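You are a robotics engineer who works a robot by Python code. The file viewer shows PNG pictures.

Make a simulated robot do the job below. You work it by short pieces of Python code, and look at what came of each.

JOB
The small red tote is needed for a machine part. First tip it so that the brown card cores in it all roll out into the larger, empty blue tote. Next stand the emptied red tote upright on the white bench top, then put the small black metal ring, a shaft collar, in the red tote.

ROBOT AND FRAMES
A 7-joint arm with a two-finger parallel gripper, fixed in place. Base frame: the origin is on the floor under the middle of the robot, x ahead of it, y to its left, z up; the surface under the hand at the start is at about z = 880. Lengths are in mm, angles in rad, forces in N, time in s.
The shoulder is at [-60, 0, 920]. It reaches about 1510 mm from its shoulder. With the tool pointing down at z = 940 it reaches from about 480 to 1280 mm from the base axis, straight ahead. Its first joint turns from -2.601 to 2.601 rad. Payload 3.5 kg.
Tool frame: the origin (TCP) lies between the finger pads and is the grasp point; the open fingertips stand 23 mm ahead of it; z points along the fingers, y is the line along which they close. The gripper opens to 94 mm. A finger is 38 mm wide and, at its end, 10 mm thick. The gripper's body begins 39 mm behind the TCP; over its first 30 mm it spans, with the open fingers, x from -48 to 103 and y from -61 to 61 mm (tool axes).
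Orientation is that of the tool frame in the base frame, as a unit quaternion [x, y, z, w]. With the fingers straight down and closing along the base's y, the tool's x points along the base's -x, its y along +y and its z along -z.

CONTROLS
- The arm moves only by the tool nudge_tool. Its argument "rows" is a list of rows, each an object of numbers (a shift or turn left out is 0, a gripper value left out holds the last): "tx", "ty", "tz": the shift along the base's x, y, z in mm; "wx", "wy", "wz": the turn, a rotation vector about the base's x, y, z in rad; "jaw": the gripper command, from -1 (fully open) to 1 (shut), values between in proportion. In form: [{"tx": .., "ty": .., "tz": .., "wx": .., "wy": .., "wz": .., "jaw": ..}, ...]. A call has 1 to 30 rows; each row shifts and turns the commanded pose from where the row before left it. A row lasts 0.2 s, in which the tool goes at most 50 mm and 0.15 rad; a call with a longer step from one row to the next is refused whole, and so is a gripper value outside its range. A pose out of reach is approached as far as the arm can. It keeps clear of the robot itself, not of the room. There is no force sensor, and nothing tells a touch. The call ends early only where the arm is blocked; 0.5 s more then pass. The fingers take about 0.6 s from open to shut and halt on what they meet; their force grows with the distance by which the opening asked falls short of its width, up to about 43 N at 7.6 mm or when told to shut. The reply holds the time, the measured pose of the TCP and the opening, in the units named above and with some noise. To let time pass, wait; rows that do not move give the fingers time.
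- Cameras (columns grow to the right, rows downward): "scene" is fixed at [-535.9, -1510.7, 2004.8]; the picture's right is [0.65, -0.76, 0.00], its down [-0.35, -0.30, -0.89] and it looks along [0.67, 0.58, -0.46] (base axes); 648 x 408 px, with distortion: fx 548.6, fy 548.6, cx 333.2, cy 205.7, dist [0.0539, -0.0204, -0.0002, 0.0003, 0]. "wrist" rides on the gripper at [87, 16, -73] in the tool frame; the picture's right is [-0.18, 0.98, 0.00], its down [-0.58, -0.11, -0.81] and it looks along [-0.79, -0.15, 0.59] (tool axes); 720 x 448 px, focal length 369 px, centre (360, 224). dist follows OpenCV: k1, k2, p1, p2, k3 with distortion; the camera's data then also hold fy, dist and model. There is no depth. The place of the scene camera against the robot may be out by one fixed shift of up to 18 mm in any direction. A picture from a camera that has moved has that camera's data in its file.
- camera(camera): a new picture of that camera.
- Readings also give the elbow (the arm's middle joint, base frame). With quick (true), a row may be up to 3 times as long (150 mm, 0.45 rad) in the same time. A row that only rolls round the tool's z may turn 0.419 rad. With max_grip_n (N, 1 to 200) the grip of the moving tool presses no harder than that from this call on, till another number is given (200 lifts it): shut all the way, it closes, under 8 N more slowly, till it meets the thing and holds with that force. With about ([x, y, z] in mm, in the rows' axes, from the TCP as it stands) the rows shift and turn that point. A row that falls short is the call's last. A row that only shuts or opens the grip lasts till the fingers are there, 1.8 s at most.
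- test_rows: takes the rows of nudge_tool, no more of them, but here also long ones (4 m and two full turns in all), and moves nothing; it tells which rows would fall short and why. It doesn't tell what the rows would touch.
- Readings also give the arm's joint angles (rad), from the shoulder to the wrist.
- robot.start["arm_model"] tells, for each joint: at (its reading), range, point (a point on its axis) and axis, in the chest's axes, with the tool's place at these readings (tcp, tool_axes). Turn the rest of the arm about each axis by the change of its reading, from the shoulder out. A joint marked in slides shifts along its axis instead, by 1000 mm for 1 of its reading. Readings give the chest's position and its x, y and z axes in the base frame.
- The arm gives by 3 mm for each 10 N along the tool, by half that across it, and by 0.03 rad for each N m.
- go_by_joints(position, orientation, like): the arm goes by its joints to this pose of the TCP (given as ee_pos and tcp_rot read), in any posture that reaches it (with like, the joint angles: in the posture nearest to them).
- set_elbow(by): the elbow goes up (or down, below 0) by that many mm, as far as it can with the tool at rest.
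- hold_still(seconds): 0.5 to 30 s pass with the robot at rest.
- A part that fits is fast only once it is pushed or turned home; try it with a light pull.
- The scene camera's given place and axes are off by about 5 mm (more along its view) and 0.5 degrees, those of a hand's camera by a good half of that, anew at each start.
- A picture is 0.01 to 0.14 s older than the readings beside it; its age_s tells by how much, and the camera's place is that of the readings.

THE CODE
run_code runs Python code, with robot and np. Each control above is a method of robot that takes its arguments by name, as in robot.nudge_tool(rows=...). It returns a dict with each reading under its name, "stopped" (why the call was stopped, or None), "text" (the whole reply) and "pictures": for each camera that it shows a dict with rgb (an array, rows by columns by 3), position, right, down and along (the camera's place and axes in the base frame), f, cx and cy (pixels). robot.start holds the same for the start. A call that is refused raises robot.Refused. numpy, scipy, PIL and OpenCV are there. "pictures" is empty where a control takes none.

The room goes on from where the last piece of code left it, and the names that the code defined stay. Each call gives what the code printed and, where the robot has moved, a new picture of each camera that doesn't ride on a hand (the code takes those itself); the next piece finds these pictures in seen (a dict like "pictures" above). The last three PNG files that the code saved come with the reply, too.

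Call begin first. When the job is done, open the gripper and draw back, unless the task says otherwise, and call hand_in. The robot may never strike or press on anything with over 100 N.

Request:
begin()

```text
The code runs in /workdir/runs/start0.
t: 0.0
ee_pos: [944.6, 254.8, 1071.3]
tcp_rot: [0.0, 1.0, -0.001, -0.001]
finger_gap: 94.1
joint angles: [-0.248, 1.874, 0.234, 0.312, 0.0, -1.874, 0.248]
elbow: [851.4, 232.9, 1212.4]
chest position: [-60.9, 0.5, 919.1]
chest axes: [[1.0, 0.0, 0.0001], [0.0, 1.0, -0.0006], [-0.0001, 0.0006, 1.0]]
at 0 s; pictures: scene
```

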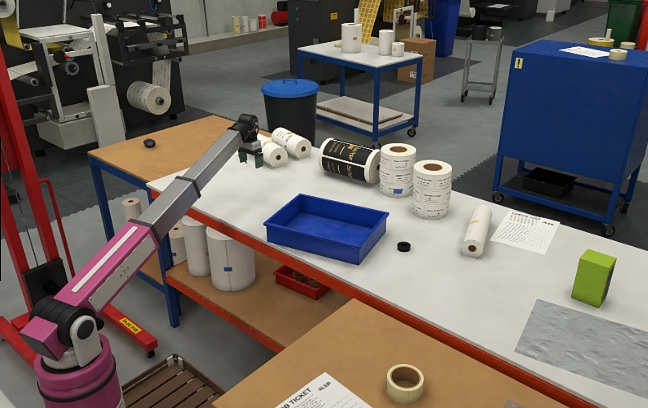

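```python
import numpy as np, cv2, json
from PIL import Image
print({k:v for k,v in robot.start.items() if k not in('pictures',)})
p=robot.start['pictures']['scene']
print({k:v for k,v in p.items() if k!='rgb'})
Image.fromarray(p['rgb']).resize((1944,1224),Image.LANCZOS).save('s0.png')
Image.fromarray(p['rgb'][170:330,220:440]).resize((1320,960),Image.LANCZOS).save('s1.png')
r=robot.camera(camera='wrist')
w=r['pictures']['wrist']
print({k:v for k,v in w.items() if k!='rgb'})
Image.fromarray(w['rgb']).resize((1440,896),Image.LANCZOS).save('w0.png')
```

```text
{'stopped': None, 'text': 't: 0.0\nee_pos: [944.6, 254.8, 1071.3]\ntcp_rot: [0.0, 1.0, -0.001, -0.001]\nfinger_gap: 94.1\njoint angles: [-0.248, 1.874, 0.234, 0.312, 0.0, -1.874, 0.248]\nelbow: [851.4, 232.9, 1212.4]\nchest position: [-60.9, 0.5, 919.1]\nchest axes: [[1.0, 0.0, 0.0001], [0.0, 1.0, -0.0006], [-0.0001, 0.0006, 1.0]]', 't': 0.0, 'ee_pos': [944.6, 254.8, 1071.3], 'tcp_rot': [0.0, 1.0, -0.001, -0.001], 'finger_gap': 94.1, 'joint angles': [-0.248, 1.874, 0.234, 0.312, 0.0, -1.874, 0.248], 'elbow': [851.4, 232.9, 1212.4], 'chest position': [-60.9, 0.5, 919.1], 'chest axes': [[1.0, 0.0, 0.0001], [0.0, 1.0, -0.0006], [-0.0001, 0.0006, 1.0]], 'arm_model': {'at': [-0.24801, 1.87413, 0.2344, 0.31154, -0.00017, -1.87413, 0.24801], 'range': [[-2.56563, 2.56563], [0.66323, 2.40855], [0.0, 0.40143], [0.0, 0.40143], [-2.86234, 2.86234], [-2.00713, 2.00713], [-3.00197, 3.00197]], 'point': [[0.1, -0.5, -129.1], [0.1, -0.6, 0.9], [605.4, 152.6, 196.4], [912.2, 230.2, 295.5], [912.2, 230.2, 295.5], [1004.7, 253.6, 325.4], [1004.7, 253.6, 260.4]], 'axis': [[-0.0001, 0.0006, -1.0], [0.2454, -0.9694, -0.0006], [0.9252, 0.234, 0.2988], [0.9252, 0.234, 0.2988], [0.9252, 0.234, 0.2988], [0.2454, -0.9694, -0.0005], [0.0, 0.0005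, -1.0]], 'slides': [False, False, True, True, False, False, False], 'tcp': [1004.7, 253.6, 153.4], 'tool_axes': [[-1.0, 0.0, 0.0], [0.0, 1.0, 0.0005], [0.0, 0.0005, -1.0]]}}
{'position': array([ -535.9, -1510.7,  2004.8]), 'right': array([ 0.6543, -0.7562,  0.    ]), 'down': array([-0.3455, -0.2989, -0.8895]), 'along': array([ 0.6727,  0.582 , -0.4568]), 'f': 548.6, 'cx': 333.2, 'cy': 205.7, 'fy': 548.6, 'dist': array([ 0.0539, -0.0204, -0.0002,  0.0003,  0.    ]), 'model': 'radial', 'age_s': 0.067}
{'position': array([ 856.7,  271.3, 1145.1]), 'right': array([ 1.839e-01,  9.829e-01, -8.000e-04]), 'down': array([ 0.5818, -0.1083,  0.8061]), 'along': array([ 0.7923, -0.1488, -0.5918]), 'f': 368.8, 'cx': 360.0, 'cy': 224.0, 'age_s': 0.045}
at 0 s; pictures: s0.png, s1.png, w0.png
```

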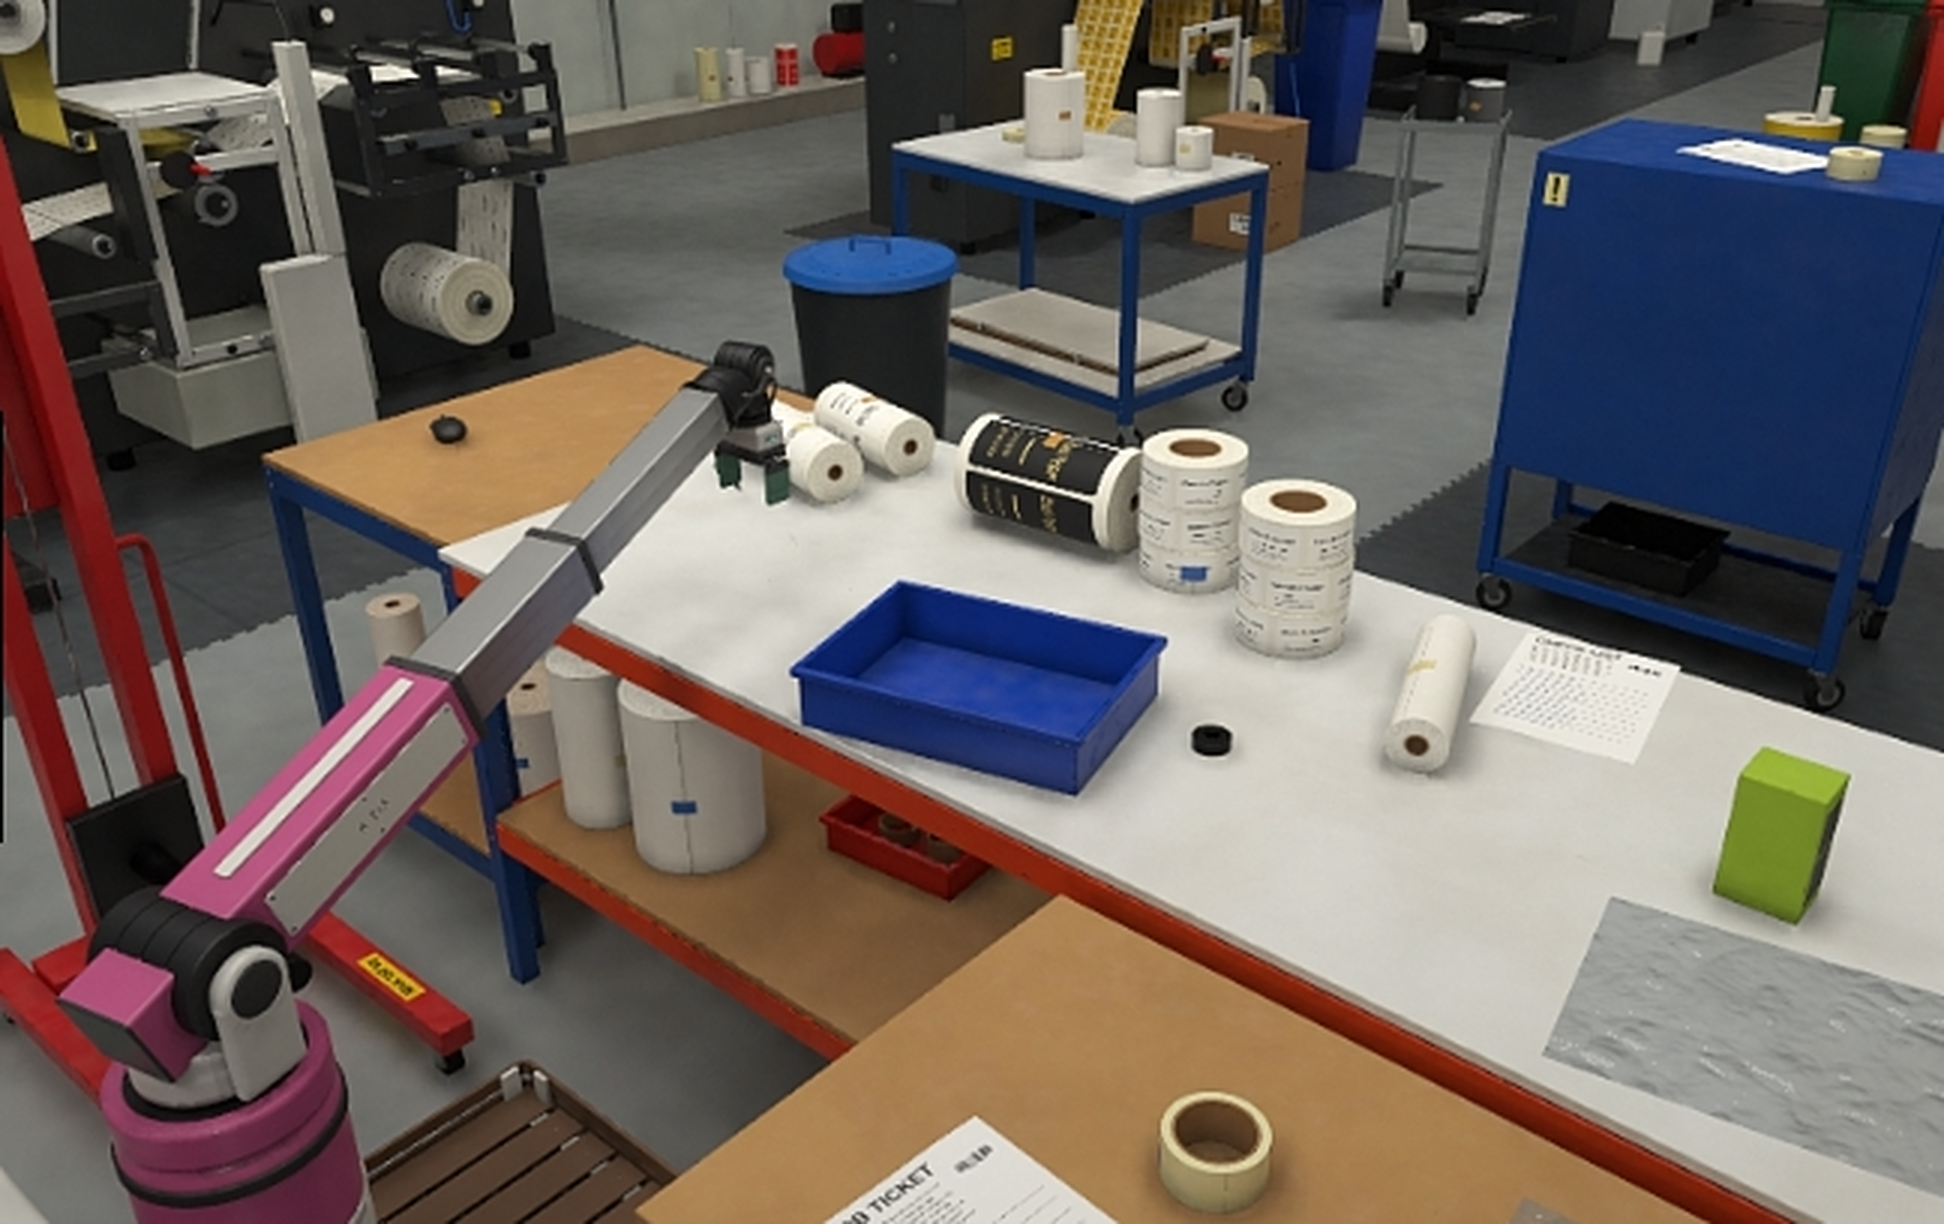

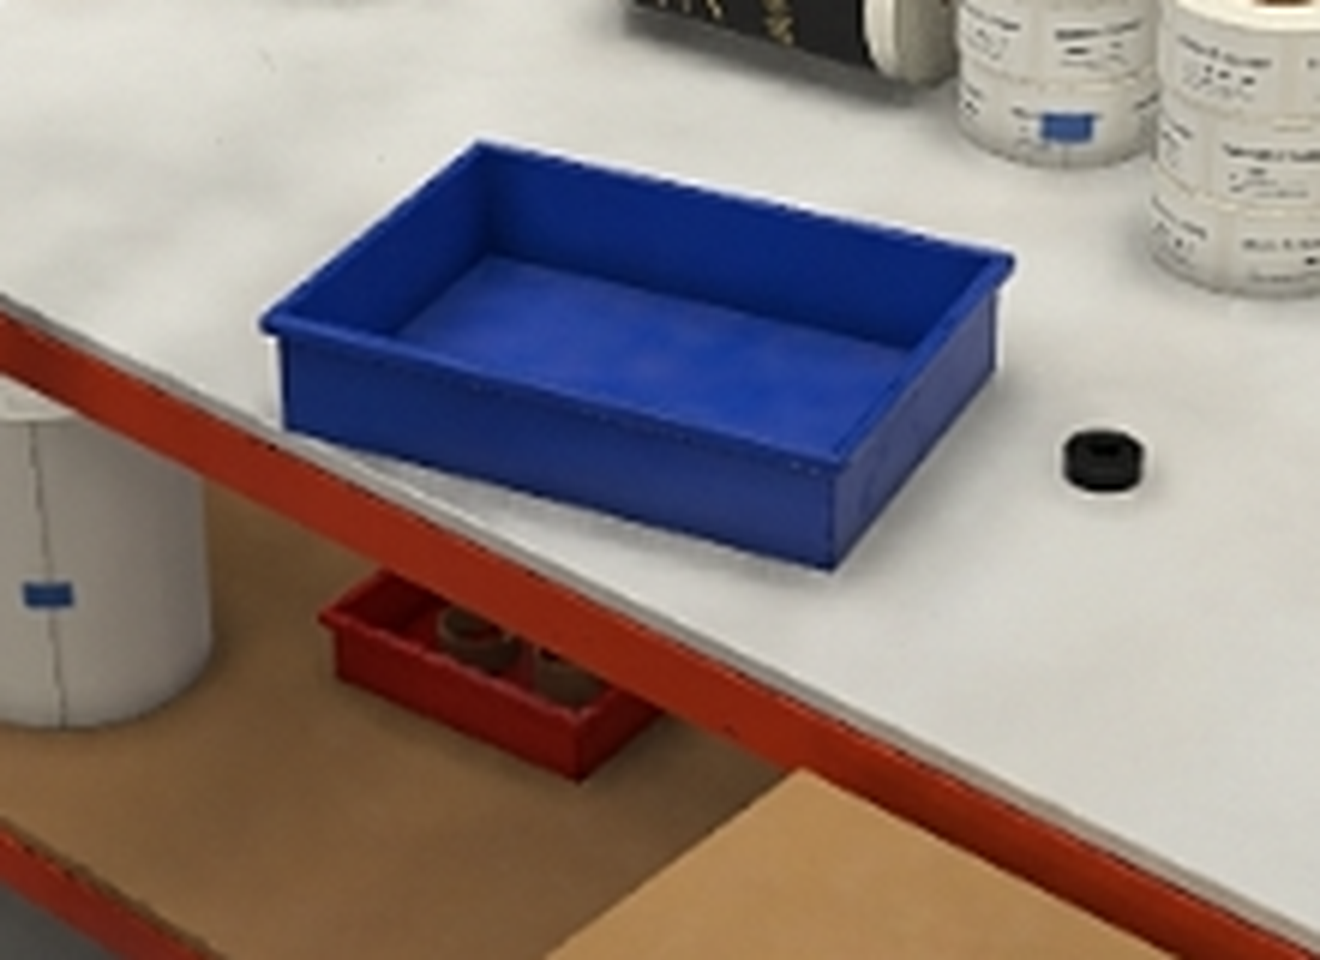

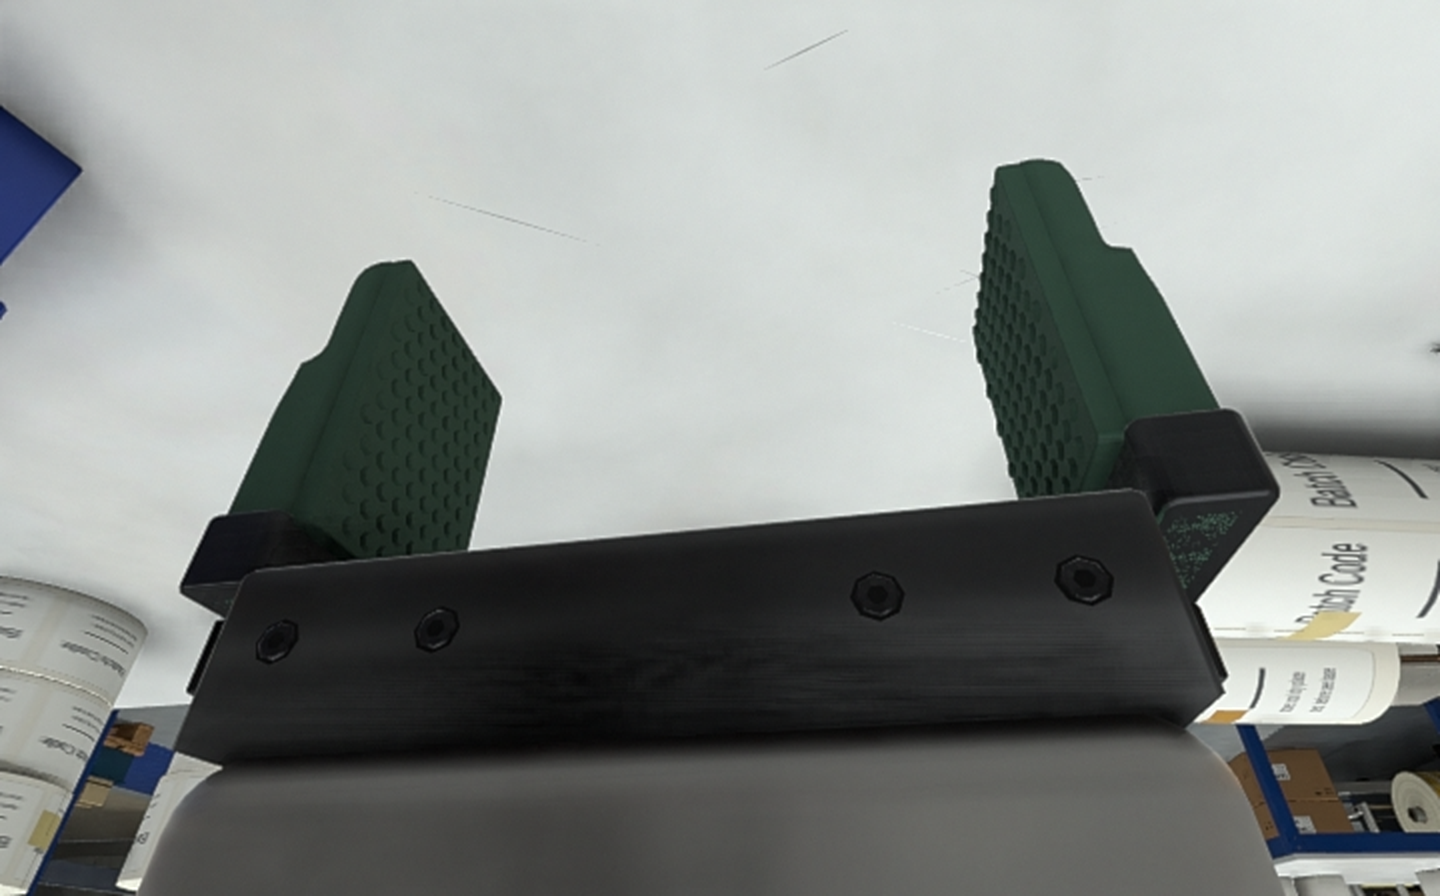

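```python
from scipy.spatial.transform import Rotation as Rot
np.set_printoptions(precision=3,suppress=True,linewidth=160)
def ray(p,u,v):
    if 'dist' in p:
        K=np.array([[p['f'],0,p['cx']],[0,p.get('fy',p['f']),p['cy']],[0,0,1.]])
        x,y=cv2.undistortPoints(np.array([[[u,v]]],float),K,np.array(p['dist'],float))[0,0]
    else:
        x,y=(u-p['cx'])/p['f'],(v-p['cy'])/p['f']
    d=x*np.array(p['right'])+y*np.array(p['down'])+np.array(p['along'])
    return np.array(p['position'],float),d/np.linalg.norm(d)
def onplane(p,u,v,val,ax=2):
    o,d=ray(p,u,v); return o+d*(val-o[ax])/d[ax]
def proj(p,X):
    X=np.atleast_2d(np.array(X,float))-np.array(p['position'])
    z=X@np.array(p['along']);x=X@np.array(p['right'])/z;y=X@np.array(p['down'])/z
    if 'dist' in p:
        k1,k2,p1,p2,k3=p['dist'];r2=x*x+y*y;s=1+k1*r2+k2*r2*r2+k3*r2**3
        x,y=x*s+2*p1*x*y+p2*(r2+2*x*x),y*s+p1*(r2+2*y*y)+2*p2*x*y
    return np.c_[p['cx']+p['f']*x,p['cy']+p['f']*y]
def tri(obs):
    A=np.zeros((3,3));b=np.zeros(3);rs=[]
    for p,u,v in obs:
        o,d=ray(p,u,v);M=np.eye(3)-np.outer(d,d);A+=M;b+=M@o;rs.append((o,M))
    X=np.linalg.solve(A,b)
    return X,[float(np.linalg.norm(M@(X-o))) for o,M in rs]
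S0=robot.start['pictures']['scene']
def P3(u,v): return (u+.5)/3-.5,(v+.5)/3-.5
for n,(u,v) in dict(benchcorner=(440,550),edge2=(1100,870),edge3=(1944,1280-60),blueA=(803,725),blueB=(1076,794),blueC=(1158,695),collar=(1211,745),roll=(1295,640),far=(1480,608),tablecorner=(1062,895),table2=(637,1215),table3=(1700,1222)).items():
    print(n,onplane(S0,*P3(u,v),880))
for z in (300,350,400,450,500,550):
    print(z,[onplane(S0,*P3(u,v),z) for u,v in [(498,820),(835,1040),(828,850),(948,900),(700,873)]])
print('leg',onplane(S0,*P3(524,980),0))
for X in (650,700,750):
    print(X,[onplane(S0,*P3(u,v),X,0) for u,v in [(440,550),(455,570),(458,597),(1000,835),(1000,868),(498,820),(500,850)]])
```

```text
benchcorner [709.543 765.541 880.   ]
edge2 [ 715.264 -579.533  880.   ]
edge3 [  792.772 -1438.214   880.   ]
blueA [714.074 -82.496 880.   ]
blueB [ 821.172 -459.984  880.   ]
blueC [1087.183 -391.693  880.   ]
collar [1026.408 -520.526  880.   ]
roll [1348.122 -447.37   880.   ]
far [1618.383 -602.226  880.   ]
tablecorner [ 649.745 -576.276  880.   ]
table2 [  50.788 -583.564  880.   ]
table3 [  651.302 -1283.489   880.   ]
300 [array([766.017, 827.01 , 300.   ]), array([757.341, -61.372, 300.   ]), array([1091.619,  303.041,  300.   ]), array([1123.525,   43.161,  300.   ]), array([899.122, 421.877, 300.   ])]
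350 [array([727.833, 758.447, 350.   ]), array([ 719.412, -103.88 ,  350.   ]), array([1043.886,  249.846,  350.   ]), array([1074.856,   -2.412,  350.   ]), array([857.034, 365.196, 350.   ])]
400 [array([689.649, 689.885, 400.   ]), array([ 681.482, -146.387,  400.   ]), array([996.153, 196.65 , 400.   ]), array([1026.187,  -47.985,  400.   ]), array([814.947, 308.516, 400.   ])]
450 [array([651.466, 621.322, 450.   ]), array([ 643.553, -188.894,  450.   ]), array([948.419, 143.455, 450.   ]), array([977.518, -93.558, 450.   ]), array([772.859, 251.835, 450.   ])]
500 [array([613.282, 552.76 , 500.   ]), array([ 605.623, -231.401,  500.   ]), array([900.686,  90.26 , 500.   ]), array([ 928.848, -139.132,  500.   ]), array([730.771, 195.155, 500.   ])]
550 [array([575.098, 484.197, 550.   ]), array([ 567.694, -273.909,  550.   ]), array([852.952,  37.065, 550.   ]), array([ 880.179, -184.705,  550.   ]), array([688.683, 138.474, 550.   ])]
leg [723.049 750.047  -0.   ]
650 [array([650.   , 656.718, 933.775]), array([650.   , 622.529, 910.379]), array([650.   , 627.192, 862.592]), array([ 650.   , -483.767,  919.217]), array([ 650.   , -483.752,  873.115]), array([650.   , 618.691, 451.919]), array([650.   , 628.088, 387.348])]
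700 [array([700.   , 748.1  , 888.618]), array([700.   , 712.47 , 864.236]), array([700.   , 717.33 , 814.434]), array([ 700.   , -440.469,  873.447]), array([ 700.   , -440.453,  825.401]), array([700.   , 708.47 , 386.446]), array([700.   , 718.263, 319.152])]
750 [array([750.   , 839.483, 843.462]), array([750.   , 802.412, 818.093]), array([750.   , 807.468, 766.276]), array([ 750.   , -397.171,  827.676]), array([ 750.   , -397.155,  777.687]), array([750.   , 798.25 , 320.974]), array([750.   , 808.439, 250.957])]
at 0 s; pictures: none, as the robot has not moved
```

```python
ST={'pos':np.array(robot.start['ee_pos'],float),'R':Rot.from_quat([0,1,0,0]),'jaw':-1.0,'last':robot.start}
def rep(r):
    ST['last']=r
    print('t',r['t'],'pos',r['ee_pos'],'q',r['tcp_rot'],'gap',r['finger_gap'],'J',r['joint angles'],'stopped',r['stopped'])
def mkrows(p0,R0,p1,R1,step=30,astep=0.1,ease=True):
    d=np.array(p1,float)-p0; w=(R1*R0.inv()).as_rotvec()
    n=max(1,int(np.ceil(max(np.linalg.norm(d)/step,np.linalg.norm(w)/astep))))
    if ease and n>=2:
        wts=np.r_[0.3,0.7,np.ones(n-1),0.7,0.3]
    else: wts=np.ones(n)
    wts=wts/wts.sum()
    return [dict(tx=float(d[0]*k),ty=float(d[1]*k),tz=float(d[2]*k),wx=float(w[0]*k),wy=float(w[1]*k),wz=float(w[2]*k)) for k in wts]
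def send(rows,**kw):
    for i in range(0,len(rows),30):
        r=robot.nudge_tool(rows=rows[i:i+30],**kw)
        if r['stopped']:
            rep(r); ST['pos']=np.array(r['ee_pos'],float); ST['R']=Rot.from_quat(r['tcp_rot'])
            print(r['text']); raise RuntimeError('stopped')
    return r
def move(p=None,R=None,step=30,astep=0.1,quiet=False,**kw):
    p=ST['pos'] if p is None else np.array(p,float); R=ST['R'] if R is None else R
    r=send(mkrows(ST['pos'],ST['R'],p,R,step,astep),**kw)
    ST['pos']=p.copy();ST['R']=R;ST['last']=r
    if not quiet:
        rep(r); print('   err',np.array(r['ee_pos'])-p,(Rot.from_quat(r['tcp_rot'])*R.inv()).as_rotvec())
    return r
def jaw(v,n=1,**kw):
    r=robot.nudge_tool(rows=[{'jaw':float(v)}]*n,**kw);ST['jaw']=v;rep(r);return r
PIC={}
def snap(name,cam='wrist',sc=2,save=True):
    r=robot.camera(camera=cam);w=r['pictures'][cam];PIC[name]=w
    w['ee']=np.array(r.get('ee_pos',ST['pos']),float);w['q']=r.get('tcp_rot',ST['R'].as_quat())
    if save:
        im=Image.fromarray(w['rgb']);im.resize((im.width*sc,im.height*sc),Image.LANCZOS).save(name+'.png')
    return w
def crop(w,name,u0,v0,u1,v1,sc=5,gamma=1.0):
    a=w['rgb'][v0:v1,u0:u1]
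    if gamma!=1: a=(255*(a/255.)**gamma).astype(np.uint8)
    Image.fromarray(a).resize(((u1-u0)*sc,(v1-v0)*sc),Image.LANCZOS).save(name+'.png')
def P2(u,v): return (u+.5)/2-.5,(v+.5)/2-.5
DOWN=Rot.from_quat([0,1,0,0])
def RZ(a): return Rot.from_rotvec([0,0,a])
def RY(a): return Rot.from_rotvec([0,a,0])
def RX(a): return Rot.from_rotvec([a,0,0])
move([800,50,1200],DOWN,step=40)
move([720,-250,1200],RY(0.35)*DOWN,step=40)
snap('a1')
```

```text
t 1.6 pos [911.8, 207.9, 1100.9] q [0.0, 1.0, -0.001, -0.001] gap 94.1 J [-0.209, 1.913, 0.22, 0.295, 0.0, -1.913, 0.209] stopped None
   err [111.8 157.9 -99.1] [-0.002  0.002  0.   ]
t 2.1 pos [910.4, 202.9, 1100.7] q [0.0, 1.0, -0.001, -0.001] gap 94.1 J [-0.206, 1.913, 0.218, 0.295, 0.0, -1.913, 0.206] stopped None
   err [190.4 452.9 -99.3] [-0.002 -0.348  0.   ]
at 2 s; pictures: scene, a1.png
```

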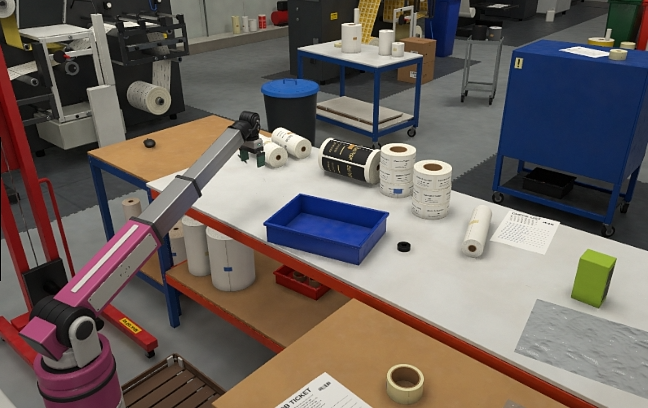

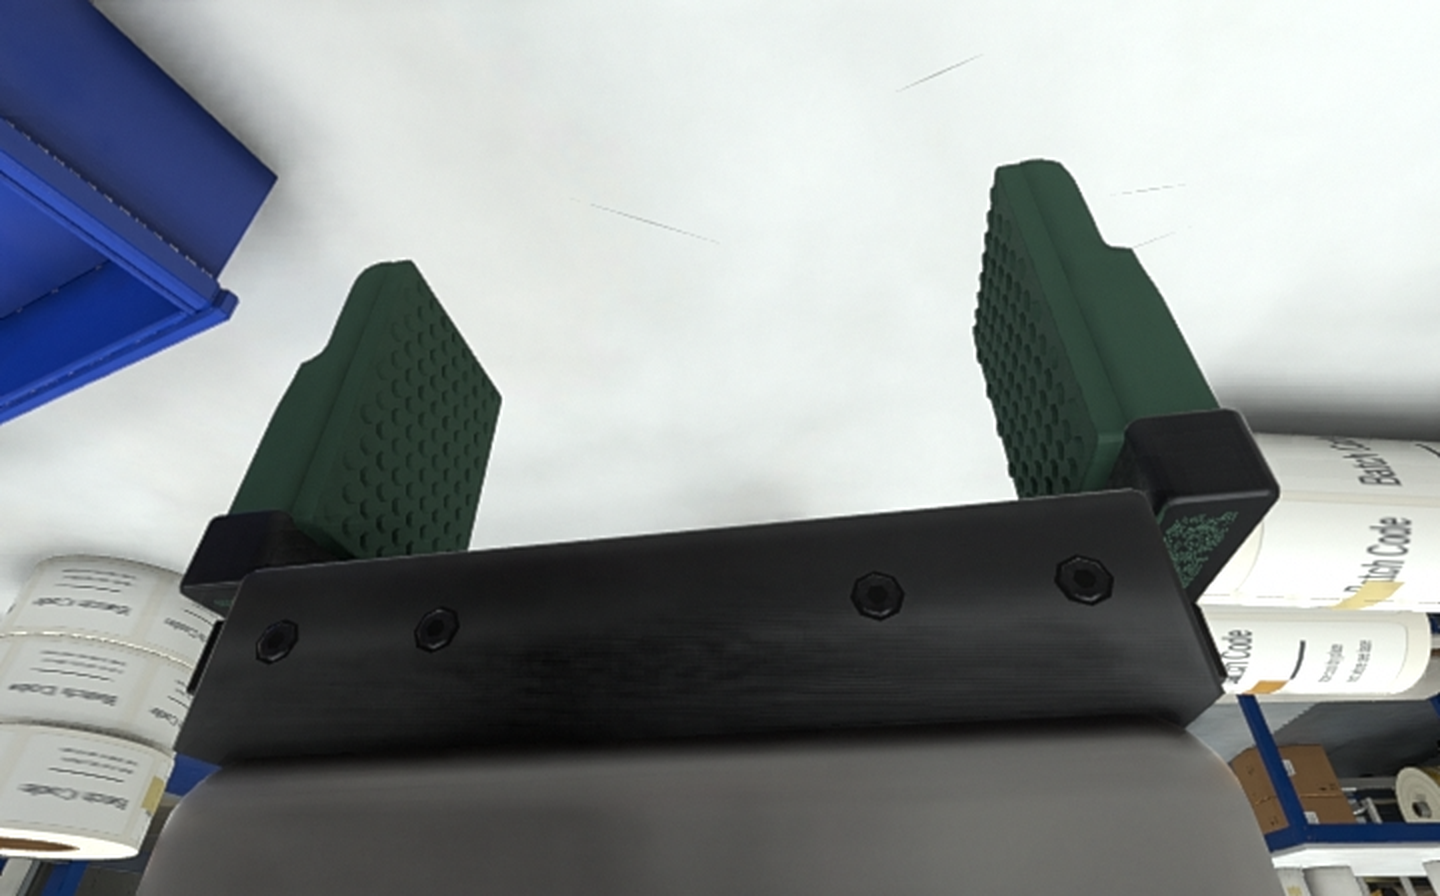

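```python
print(ST['last']['text'])
r=robot.test_rows(rows=[dict(tx=-100,ty=-150,tz=100)]);print(r['text'])
r=robot.test_rows(rows=[dict(wy=-0.2)]);print(r['text'])
r=robot.test_rows(rows=[dict(wy=0.2)]);print(r['text'])
```

```text
t: 2.1
ee_pos: [910.4, 202.9, 1100.7]
tcp_rot: [0.0, 1.0, -0.001, -0.001]
finger_gap: 94.1
joint angles: [-0.206, 1.913, 0.218, 0.295, 0.0, -1.913, 0.206]
elbow: [821.1, 182.7, 1238.8]
out of reach, approached as far as the arm can: row 1 (row 1: the arm would meet the robot's body; short by 6.0 mm and 0.0 rad)
joints allow a turn about the tool's z of: [2.793, 0.0]
chest position: [-60.9, 0.4, 919.1]
chest axes: [[1.0, 0.0, 0.0001], [0.0, 1.0, -0.0005], [-0.0001, 0.0005, 1.0]]
would fall short: row 1 (row 1: the arm would meet the robot's body; short by 205.0 mm and 0.0 rad; no clear posture reaches the last pose from here; it does with the tool turned by [0.0, -0.262, 0.0] rad about the base axes)
every row is in reach
would fall short: row 1 (row 1: the arm would meet the robot's body; short by 0.0 mm and 0.209 rad; no clear posture reaches the last pose from here; it does with the tool turned by [0.175, -0.192, -0.035] rad about the base axes)
at 2 s; pictures: scene
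```

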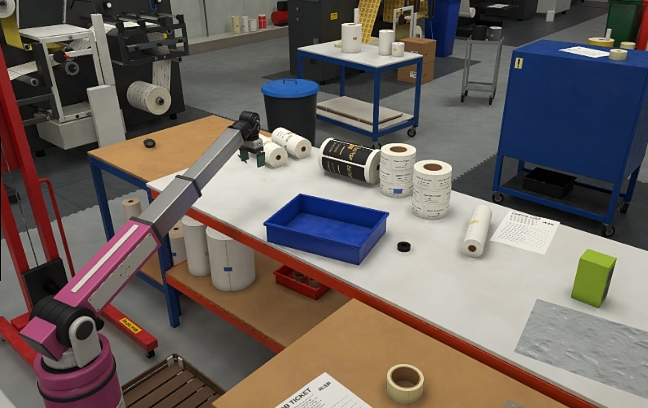

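```python
def sync(r=None):
    r=r or ST['last']; ST['pos']=np.array(r['ee_pos'],float); ST['R']=Rot.from_quat(r['tcp_rot'])
def send(rows,**kw):
    for i in range(0,len(rows),30):
        r=robot.nudge_tool(rows=rows[i:i+30],**kw)
        if r['stopped'] or 'out of reach' in r['text']:
            rep(r); sync(r); print(r['text']); raise RuntimeError('stopped/short')
    return r
SH=np.array([-60.8,0,920.])
def ik(p,R):
    M=R.as_matrix();z=M[:,2];W=np.array(p,float)-172*z;d=W-SH;L=np.linalg.norm(d);b=d/L
    az=np.arctan2(b[1],b[0]);el=np.arcsin(b[2])
    a=np.array([np.sin(az),-np.cos(az),0]);u=np.cross(a,b)  # u: up-ish
    q6=-np.arccos(np.clip(z@b,-1,1))
    zp=z-(z@b)*b;zp/=np.linalg.norm(zp)+1e-12
    q5=np.arctan2(np.cross(-u,zp)@b,-u@zp)
    a5=Rot.from_rotvec(b*q5).apply(a)
    y0=-a5;q7=np.arctan2(np.cross(y0,M[:,1])@z,y0@M[:,1])
    return np.array([-az,el+np.pi/2,L,q5,q6,q7]),W
def test(p,R,p0=None,R0=None):
    d=np.array(p,float)-ST['pos'];w=(R*ST['R'].inv()).as_rotvec()
    return robot.test_rows(rows=[dict(tx=d[0],ty=d[1],tz=d[2],wx=w[0],wy=w[1],wz=w[2])])['text']
sync()
print(ik(ST['pos'],ST['R']))
move([960,150,1090],DOWN)
R1=RZ(-np.pi/2)*DOWN
print(ik([960,0,1110],R1),test([960,0,1110],R1))
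move([960,150,1090],R1,astep=0.14)
move([940,30,1125],R1)
print(ik(ST['pos'],ST['R']))
snap('a1')
move([1020,-330,1150],R1)
snap('a2')
```

```text
(array([  -0.206,    1.912, 1053.377,   -0.002,   -1.915,    0.206]), array([ 910.744,  203.244, 1272.699]))
t 3.6 pos [959.2, 149.3, 1091.5] q [0.0, 1.0, -0.001, -0.001] gap 94.1 J [-0.145, 1.894, 0.236, 0.311, 0.0, -1.894, 0.145] stopped None
   err [-0.8 -0.7  1.5] [-0.002  0.002  0.   ]
(array([  -0.   ,    1.912, 1083.087,    0.   ,   -1.912,    1.571]), array([ 960.,    0., 1282.])) every row is in reach
t 6.9 pos [961.6, 150.1, 1091.9] q [0.708, 0.706, -0.002, -0.002] gap 94.1 J [-0.145, 1.892, 0.239, 0.309, 0.003, -1.895, 1.719] stopped None
   err [1.6 0.1 1.9] [-0.     0.006 -0.003]
t 9.5 pos [940.7, 30.4, 1125.7] q [0.707, 0.707, -0.002, -0.002] gap 94.1 J [-0.03, 1.932, 0.232, 0.298, 0.002, -1.936, 1.6] stopped None
   err [0.7 0.4 0.7] [-0.     0.006 -0.   ]
(array([  -0.03 ,    1.931, 1069.874,    0.   ,   -1.931,    1.601]), array([ 940.,   30., 1297.]))
t 13.4 pos [1020.7, -330.2, 1150.9] q [0.707, 0.707, -0.001, -0.003] gap 94.1 J [0.297, 1.913, 0.3, 0.36, 0.002, -1.916, 1.274] stopped None
   err [ 0.7 -0.2  0.9] [ 0.003  0.006 -0.   ]
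at 13 s; pictures: scene, a1.png, a2.png
```

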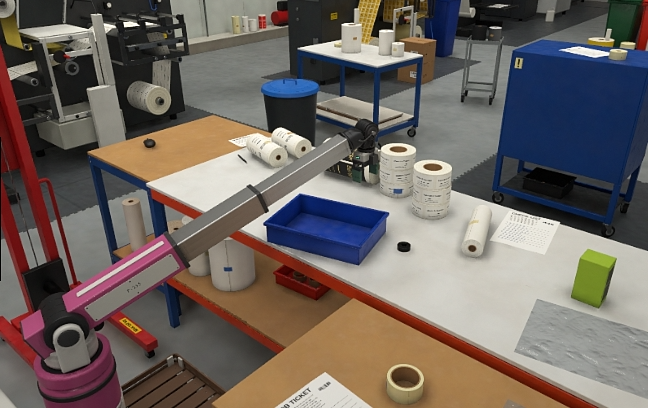

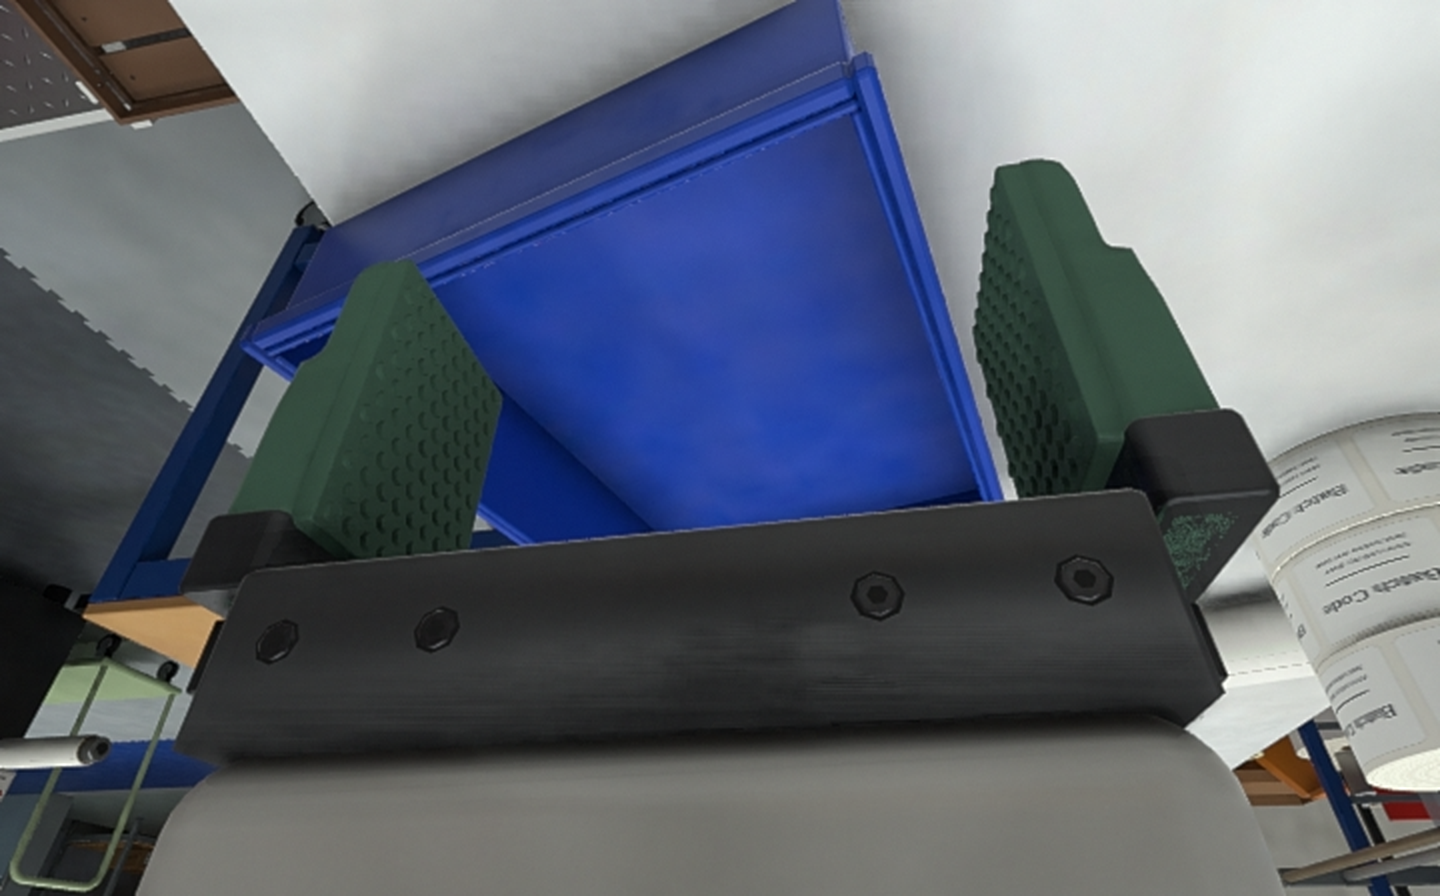

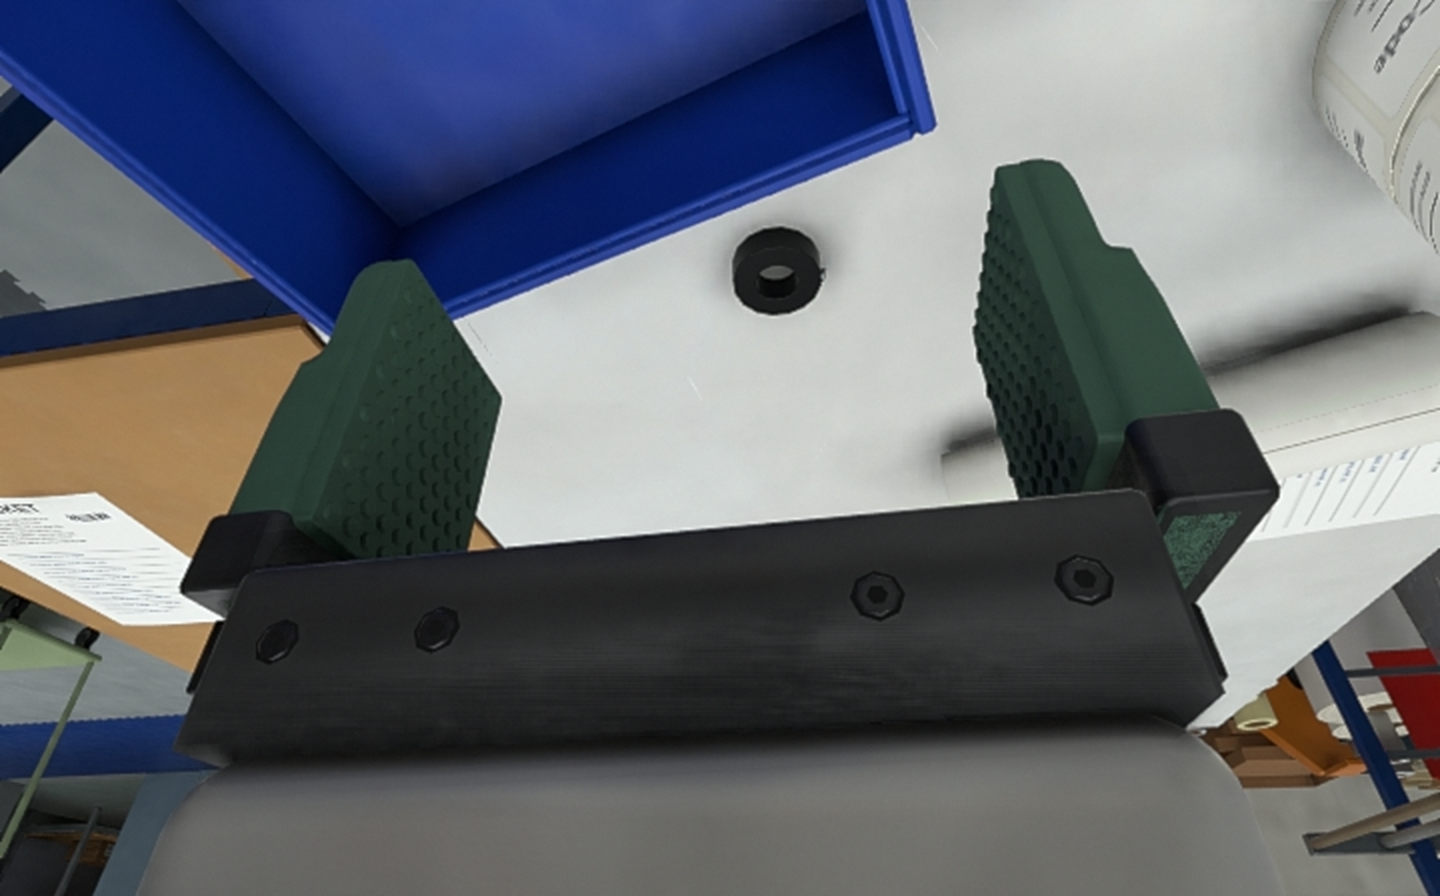

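```python
def P6(u,v): return (u+.5)/6-.5+220,(v+.5)/6-.5+170
a1,a2=PIC['a1'],PIC['a2']
print('rim near-left',tri([(S0,*P6(260,322)),(a1,*P2(241,343))]))
print('rim far-left',tri([(S0,*P6(478,141)),(a1,*P2(875,66))]))
print('rim far-right',tri([(S0,*P6(1016,257)),(a2,*P2(935,126))]))
print('bottom near-left',tri([(S0,*P6(283,428)),(a1,*P2(329,228))]))
print('collar top',tri([(S0,*P6(1104,448)),(a2,*P2(777,281))]))
for u,v in [(168,0),(329,226),(490,535)]: print('edge',onplane(a1,*P2(u,v),880))
for u,v in [(260,322),(478,141),(1016,257),(840,465)]: print('rim',onplane(S0,*P6(u,v),975))
print(onplane(a2,*P2(733,280),900),onplane(a2,*P2(821,280),900))
```

```text
rim near-left (array([702.55 , -77.537, 965.22 ]), [0.6989542039033513, 0.698954203903304])
rim far-left (array([982.782,  -2.852, 969.74 ]), [0.12450440755103832, 0.1245044075511818])
rim far-right (array([1086.59 , -401.233,  970.415]), [1.9971202618578312, 1.99712026185782])
bottom near-left (array([713.843, -81.021, 881.395]), [1.0560831800091215, 1.0560831800089463])
collar top (array([1017.275, -523.519,  900.927]), [2.763388290212632, 2.7633882902127125])
edge [716.264  27.828 880.   ]
edge [714.352 -81.44  880.   ]
edge [ 658.236 -396.66   880.   ]
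rim [690.556 -90.375 975.   ]
rim [974.904 -10.514 975.   ]
rim [1082.238 -406.243  975.   ]
rim [ 797.074 -482.393  975.   ]
[ 991.157 -516.49   900.   ] [1039.818 -525.385  900.   ]
at 13 s; pictures: none, as the robot has not moved
```

```python
move([960,120,1110],R1,step=40)
move([760,120,1010],R1,step=40)
move([560,100,960],R1,step=40)
move([540,100,700],R1,step=40)
R2=RY(-0.5)*DOWN
print(test([580,100,620],R2))
move([580,100,620],R2,astep=0.14)
snap('b1')
```

```text
t 17.4 pos [960.4, 119.2, 1111.0] q [0.707, 0.707, -0.002, -0.002] gap 94.1 J [-0.115, 1.911, 0.25, 0.302, 0.003, -1.913, 1.688] stopped None
   err [ 0.4 -0.8  1. ] [-0.     0.006 -0.   ]
t 19.6 pos [761.4, 119.1, 1010.2] q [0.707, 0.707, -0.001, -0.002] gap 94.1 J [-0.143, 1.878, 0.14, 0.19, 0.003, -1.88, 1.714] stopped None
   err [ 1.4 -0.9  0.2] [ 0.001  0.004 -0.   ]
t 21.8 pos [558.6, 99.7, 961.5] q [0.707, 0.707, 0.001, 0.0] gap 94.1 J [-0.159, 1.899, 0.038, 0.084, 0.002, -1.899, 1.73] stopped None
   err [-1.4 -0.3  1.5] [ 0.001 -0.001 -0.   ]
t 24.2 pos [539.3, 97.7, 701.0] q [0.707, 0.707, 0.001, 0.0] gap 94.1 J [-0.162, 1.494, 0.012, 0.056, 0.002, -1.494, 1.733] stopped None
   err [-0.7 -2.3  1. ] [ 0.001 -0.001 -0.   ]
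every row is in reach
t 27.6 pos [580.8, 98.1, 620.8] q [-0.001, 0.969, 0.001, 0.245] gap 94.1 J [-0.175, 1.318, 0.003, 0.044, -0.108, -0.831, 0.227] stopped None
   err [ 0.8 -1.9  0.8] [0.001 0.005 0.002]
at 28 s; pictures: scene, b1.png
```

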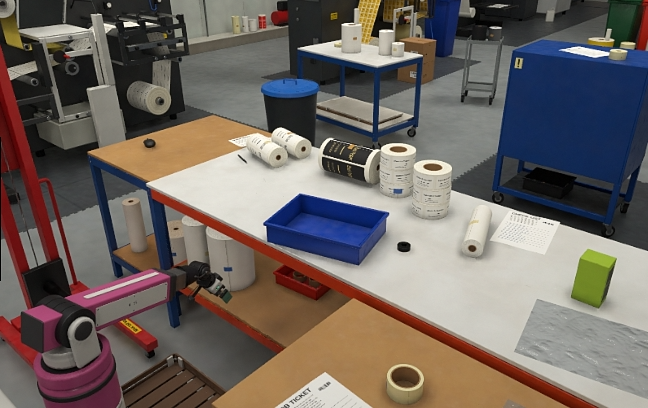

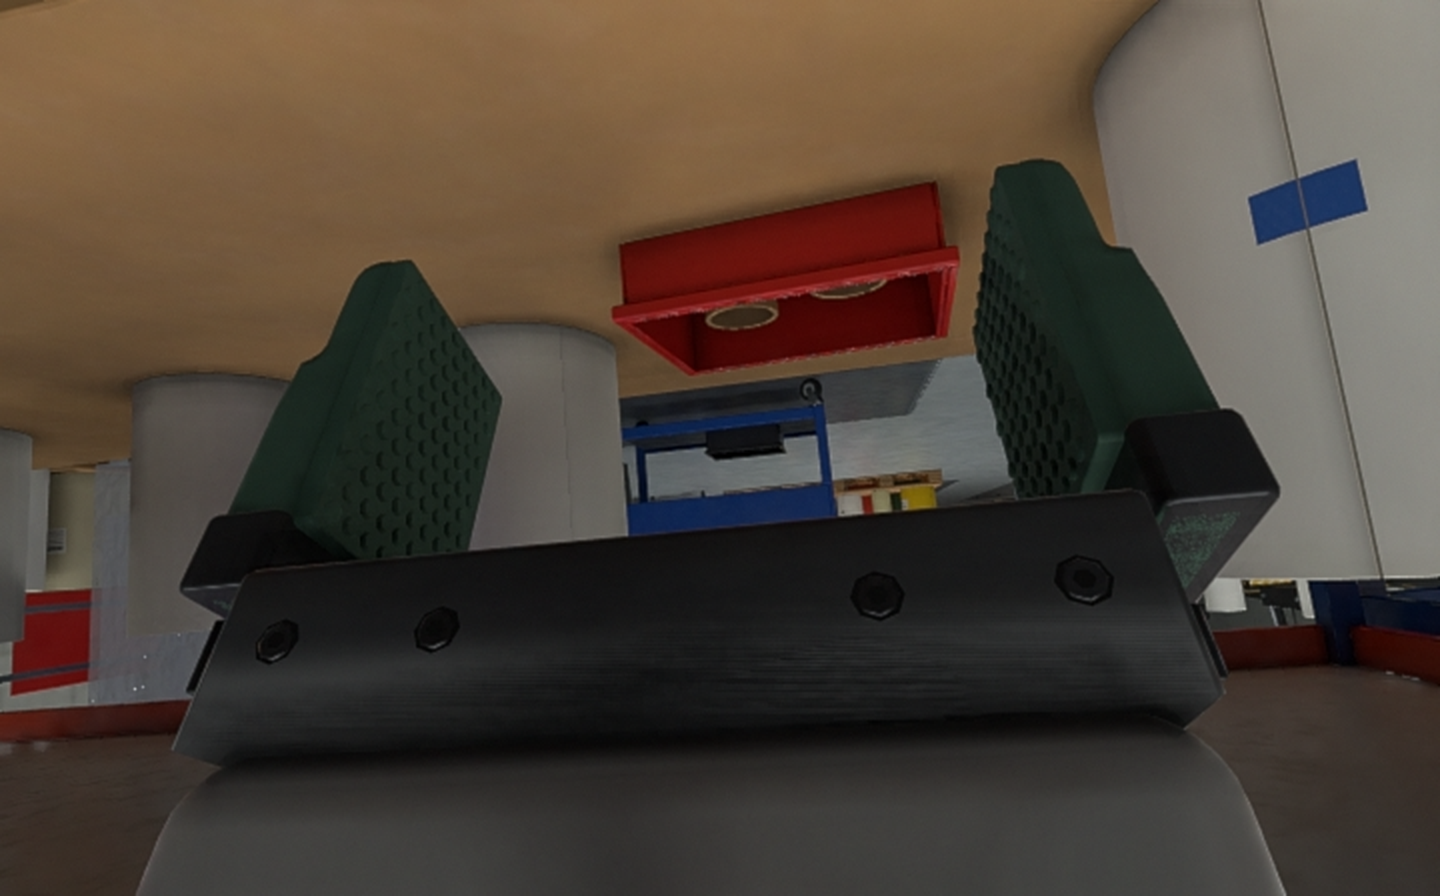

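```python
b1=PIC['b1']
print('rim near-left',tri([(S0,*P6(319,618)),(b1,*P2(958,254))]))
print('bottom near-left',tri([(S0,*P6(335,677)),(b1,*P2(936,182))]))
print('bottom near-right',tri([(S0,*P6(580,781)),(b1,*P2(620,245))]))
print('rim near-right',tri([(S0,*P6(583,722)),(b1,*P2(612,315))]))
print('roll tape',tri([(S0,*P3(684,807)),(b1,*P2(1307,202))]))
for z in(350,365):
    print([onplane(b1,*P2(u,v),z) for u,v in [(1160,0),(1110,50),(1095,90),(616,345),(540,323),(460,330),(130,385),(220,373)]])
for z in (420,435):
    print([onplane(b1,*P2(u,v),z) for u,v in [(958,254),(612,315),(691,376),(948,337)]])
```

```text
rim near-left (array([1004.548,  222.342,  443.493]), [2.967373766526209, 2.967373766526226])
bottom near-left (array([1011.882,  215.331,  382.72 ]), [3.1970408937203305, 3.197040893720173])
bottom near-right (array([1039.682,  -38.881,  381.743]), [4.50515625646842, 4.505156256468498])
rim near-right (array([1035.315,  -47.805,  444.294]), [6.11676485702363, 6.116764857023722])
roll tape (array([819.603, 337.422, 511.618]), [2.4806503364152404, 2.4806503364152905])
[array([891.345, 328.607, 350.   ]), array([931.061, 314.824, 350.   ]), array([974.193, 319.582, 350.   ]), array([1397.55 , -154.096,  350.   ]), array([1272.424, -208.957,  350.   ]), array([1257.372, -302.82 ,  350.   ]), array([1284.238, -784.619,  350.   ]), array([1287.4  , -653.257,  350.   ])]
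[array([869.716, 317.616, 365.   ]), array([907.398, 304.539, 365.   ]), array([948.321, 309.054, 365.   ]), array([1349.997, -140.366,  365.   ]), array([1231.279, -192.417,  365.   ]), array([1216.998, -281.474,  365.   ]), array([1242.488, -738.598,  365.   ]), array([1245.488, -613.964,  365.   ])]
[array([1059.88 ,  231.849,  420.   ]), array([1086.348,  -65.962,  420.   ]), array([1340.995,  -45.443,  420.   ]), array([1313.696,  258.808,  420.   ])]
[array([1020.117,  223.918,  435.   ]), array([1044.804,  -53.851,  435.   ]), array([1282.314,  -34.713,  435.   ]), array([1256.853,  249.063,  435.   ])]
at 28 s; pictures: none, as the robot has not moved
```

```python
def boomz(p,R,x=714):
    q,W=ik(p,R); d=W-SH
    return SH[2]+d[2]*min(1,(x-SH[0])/d[0])
print(onplane(S0,*P3(455,1070),0),onplane(S0,*P3(525,1063),150),onplane(S0,*P3(150,700),900))
R3=RY(-0.25)*DOWN
for p,R in [([700,90,500],R3),([950,90,500],R3)]:
    print(boomz(p,R),ik(p,R))
move([680,90,500],R3)
move([860,90,500],R3)
snap('b2')
move([975,90,505],R3)
snap('b3')
```

```text
[507.067 638.208   0.   ] [510.343 406.079 150.   ] [173.998 593.496 900.   ]
666.652936534231 (array([ -0.125,   1.234, 766.918,  -0.037,  -0.986,   0.141]), array([657.447,  90.   , 666.653]))
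717.2692894632437 (array([  -0.093,    1.316, 1004.881,   -0.026,   -1.067,    0.102]), array([907.447,  90.   , 666.653]))
t 30.4 pos [681.0, 88.8, 500.6] q [-0.001, 0.992, 0.002, 0.127] gap 94.1 J [-0.126, 1.227, 0.084, 0.122, -0.033, -0.974, 0.141] stopped None
   err [ 1.  -1.2  0.6] [ 0.004 -0.005  0.002]
t 32.7 pos [859.9, 89.7, 500.4] q [0.0, 0.992, 0.002, 0.126] gap 94.1 J [-0.101, 1.293, 0.169, 0.206, -0.024, -1.04, 0.11] stopped None
   err [-0.1 -0.3  0.4] [ 0.004 -0.003  0.   ]
t 34.5 pos [975.4, 90.0, 504.3] q [0.0, 0.992, 0.002, 0.126] gap 94.1 J [-0.089, 1.326, 0.225, 0.262, -0.021, -1.075, 0.096] stopped None
   err [ 0.4  0.  -0.7] [ 0.004 -0.003  0.   ]
at 35 s; pictures: scene, b2.png, b3.png
```

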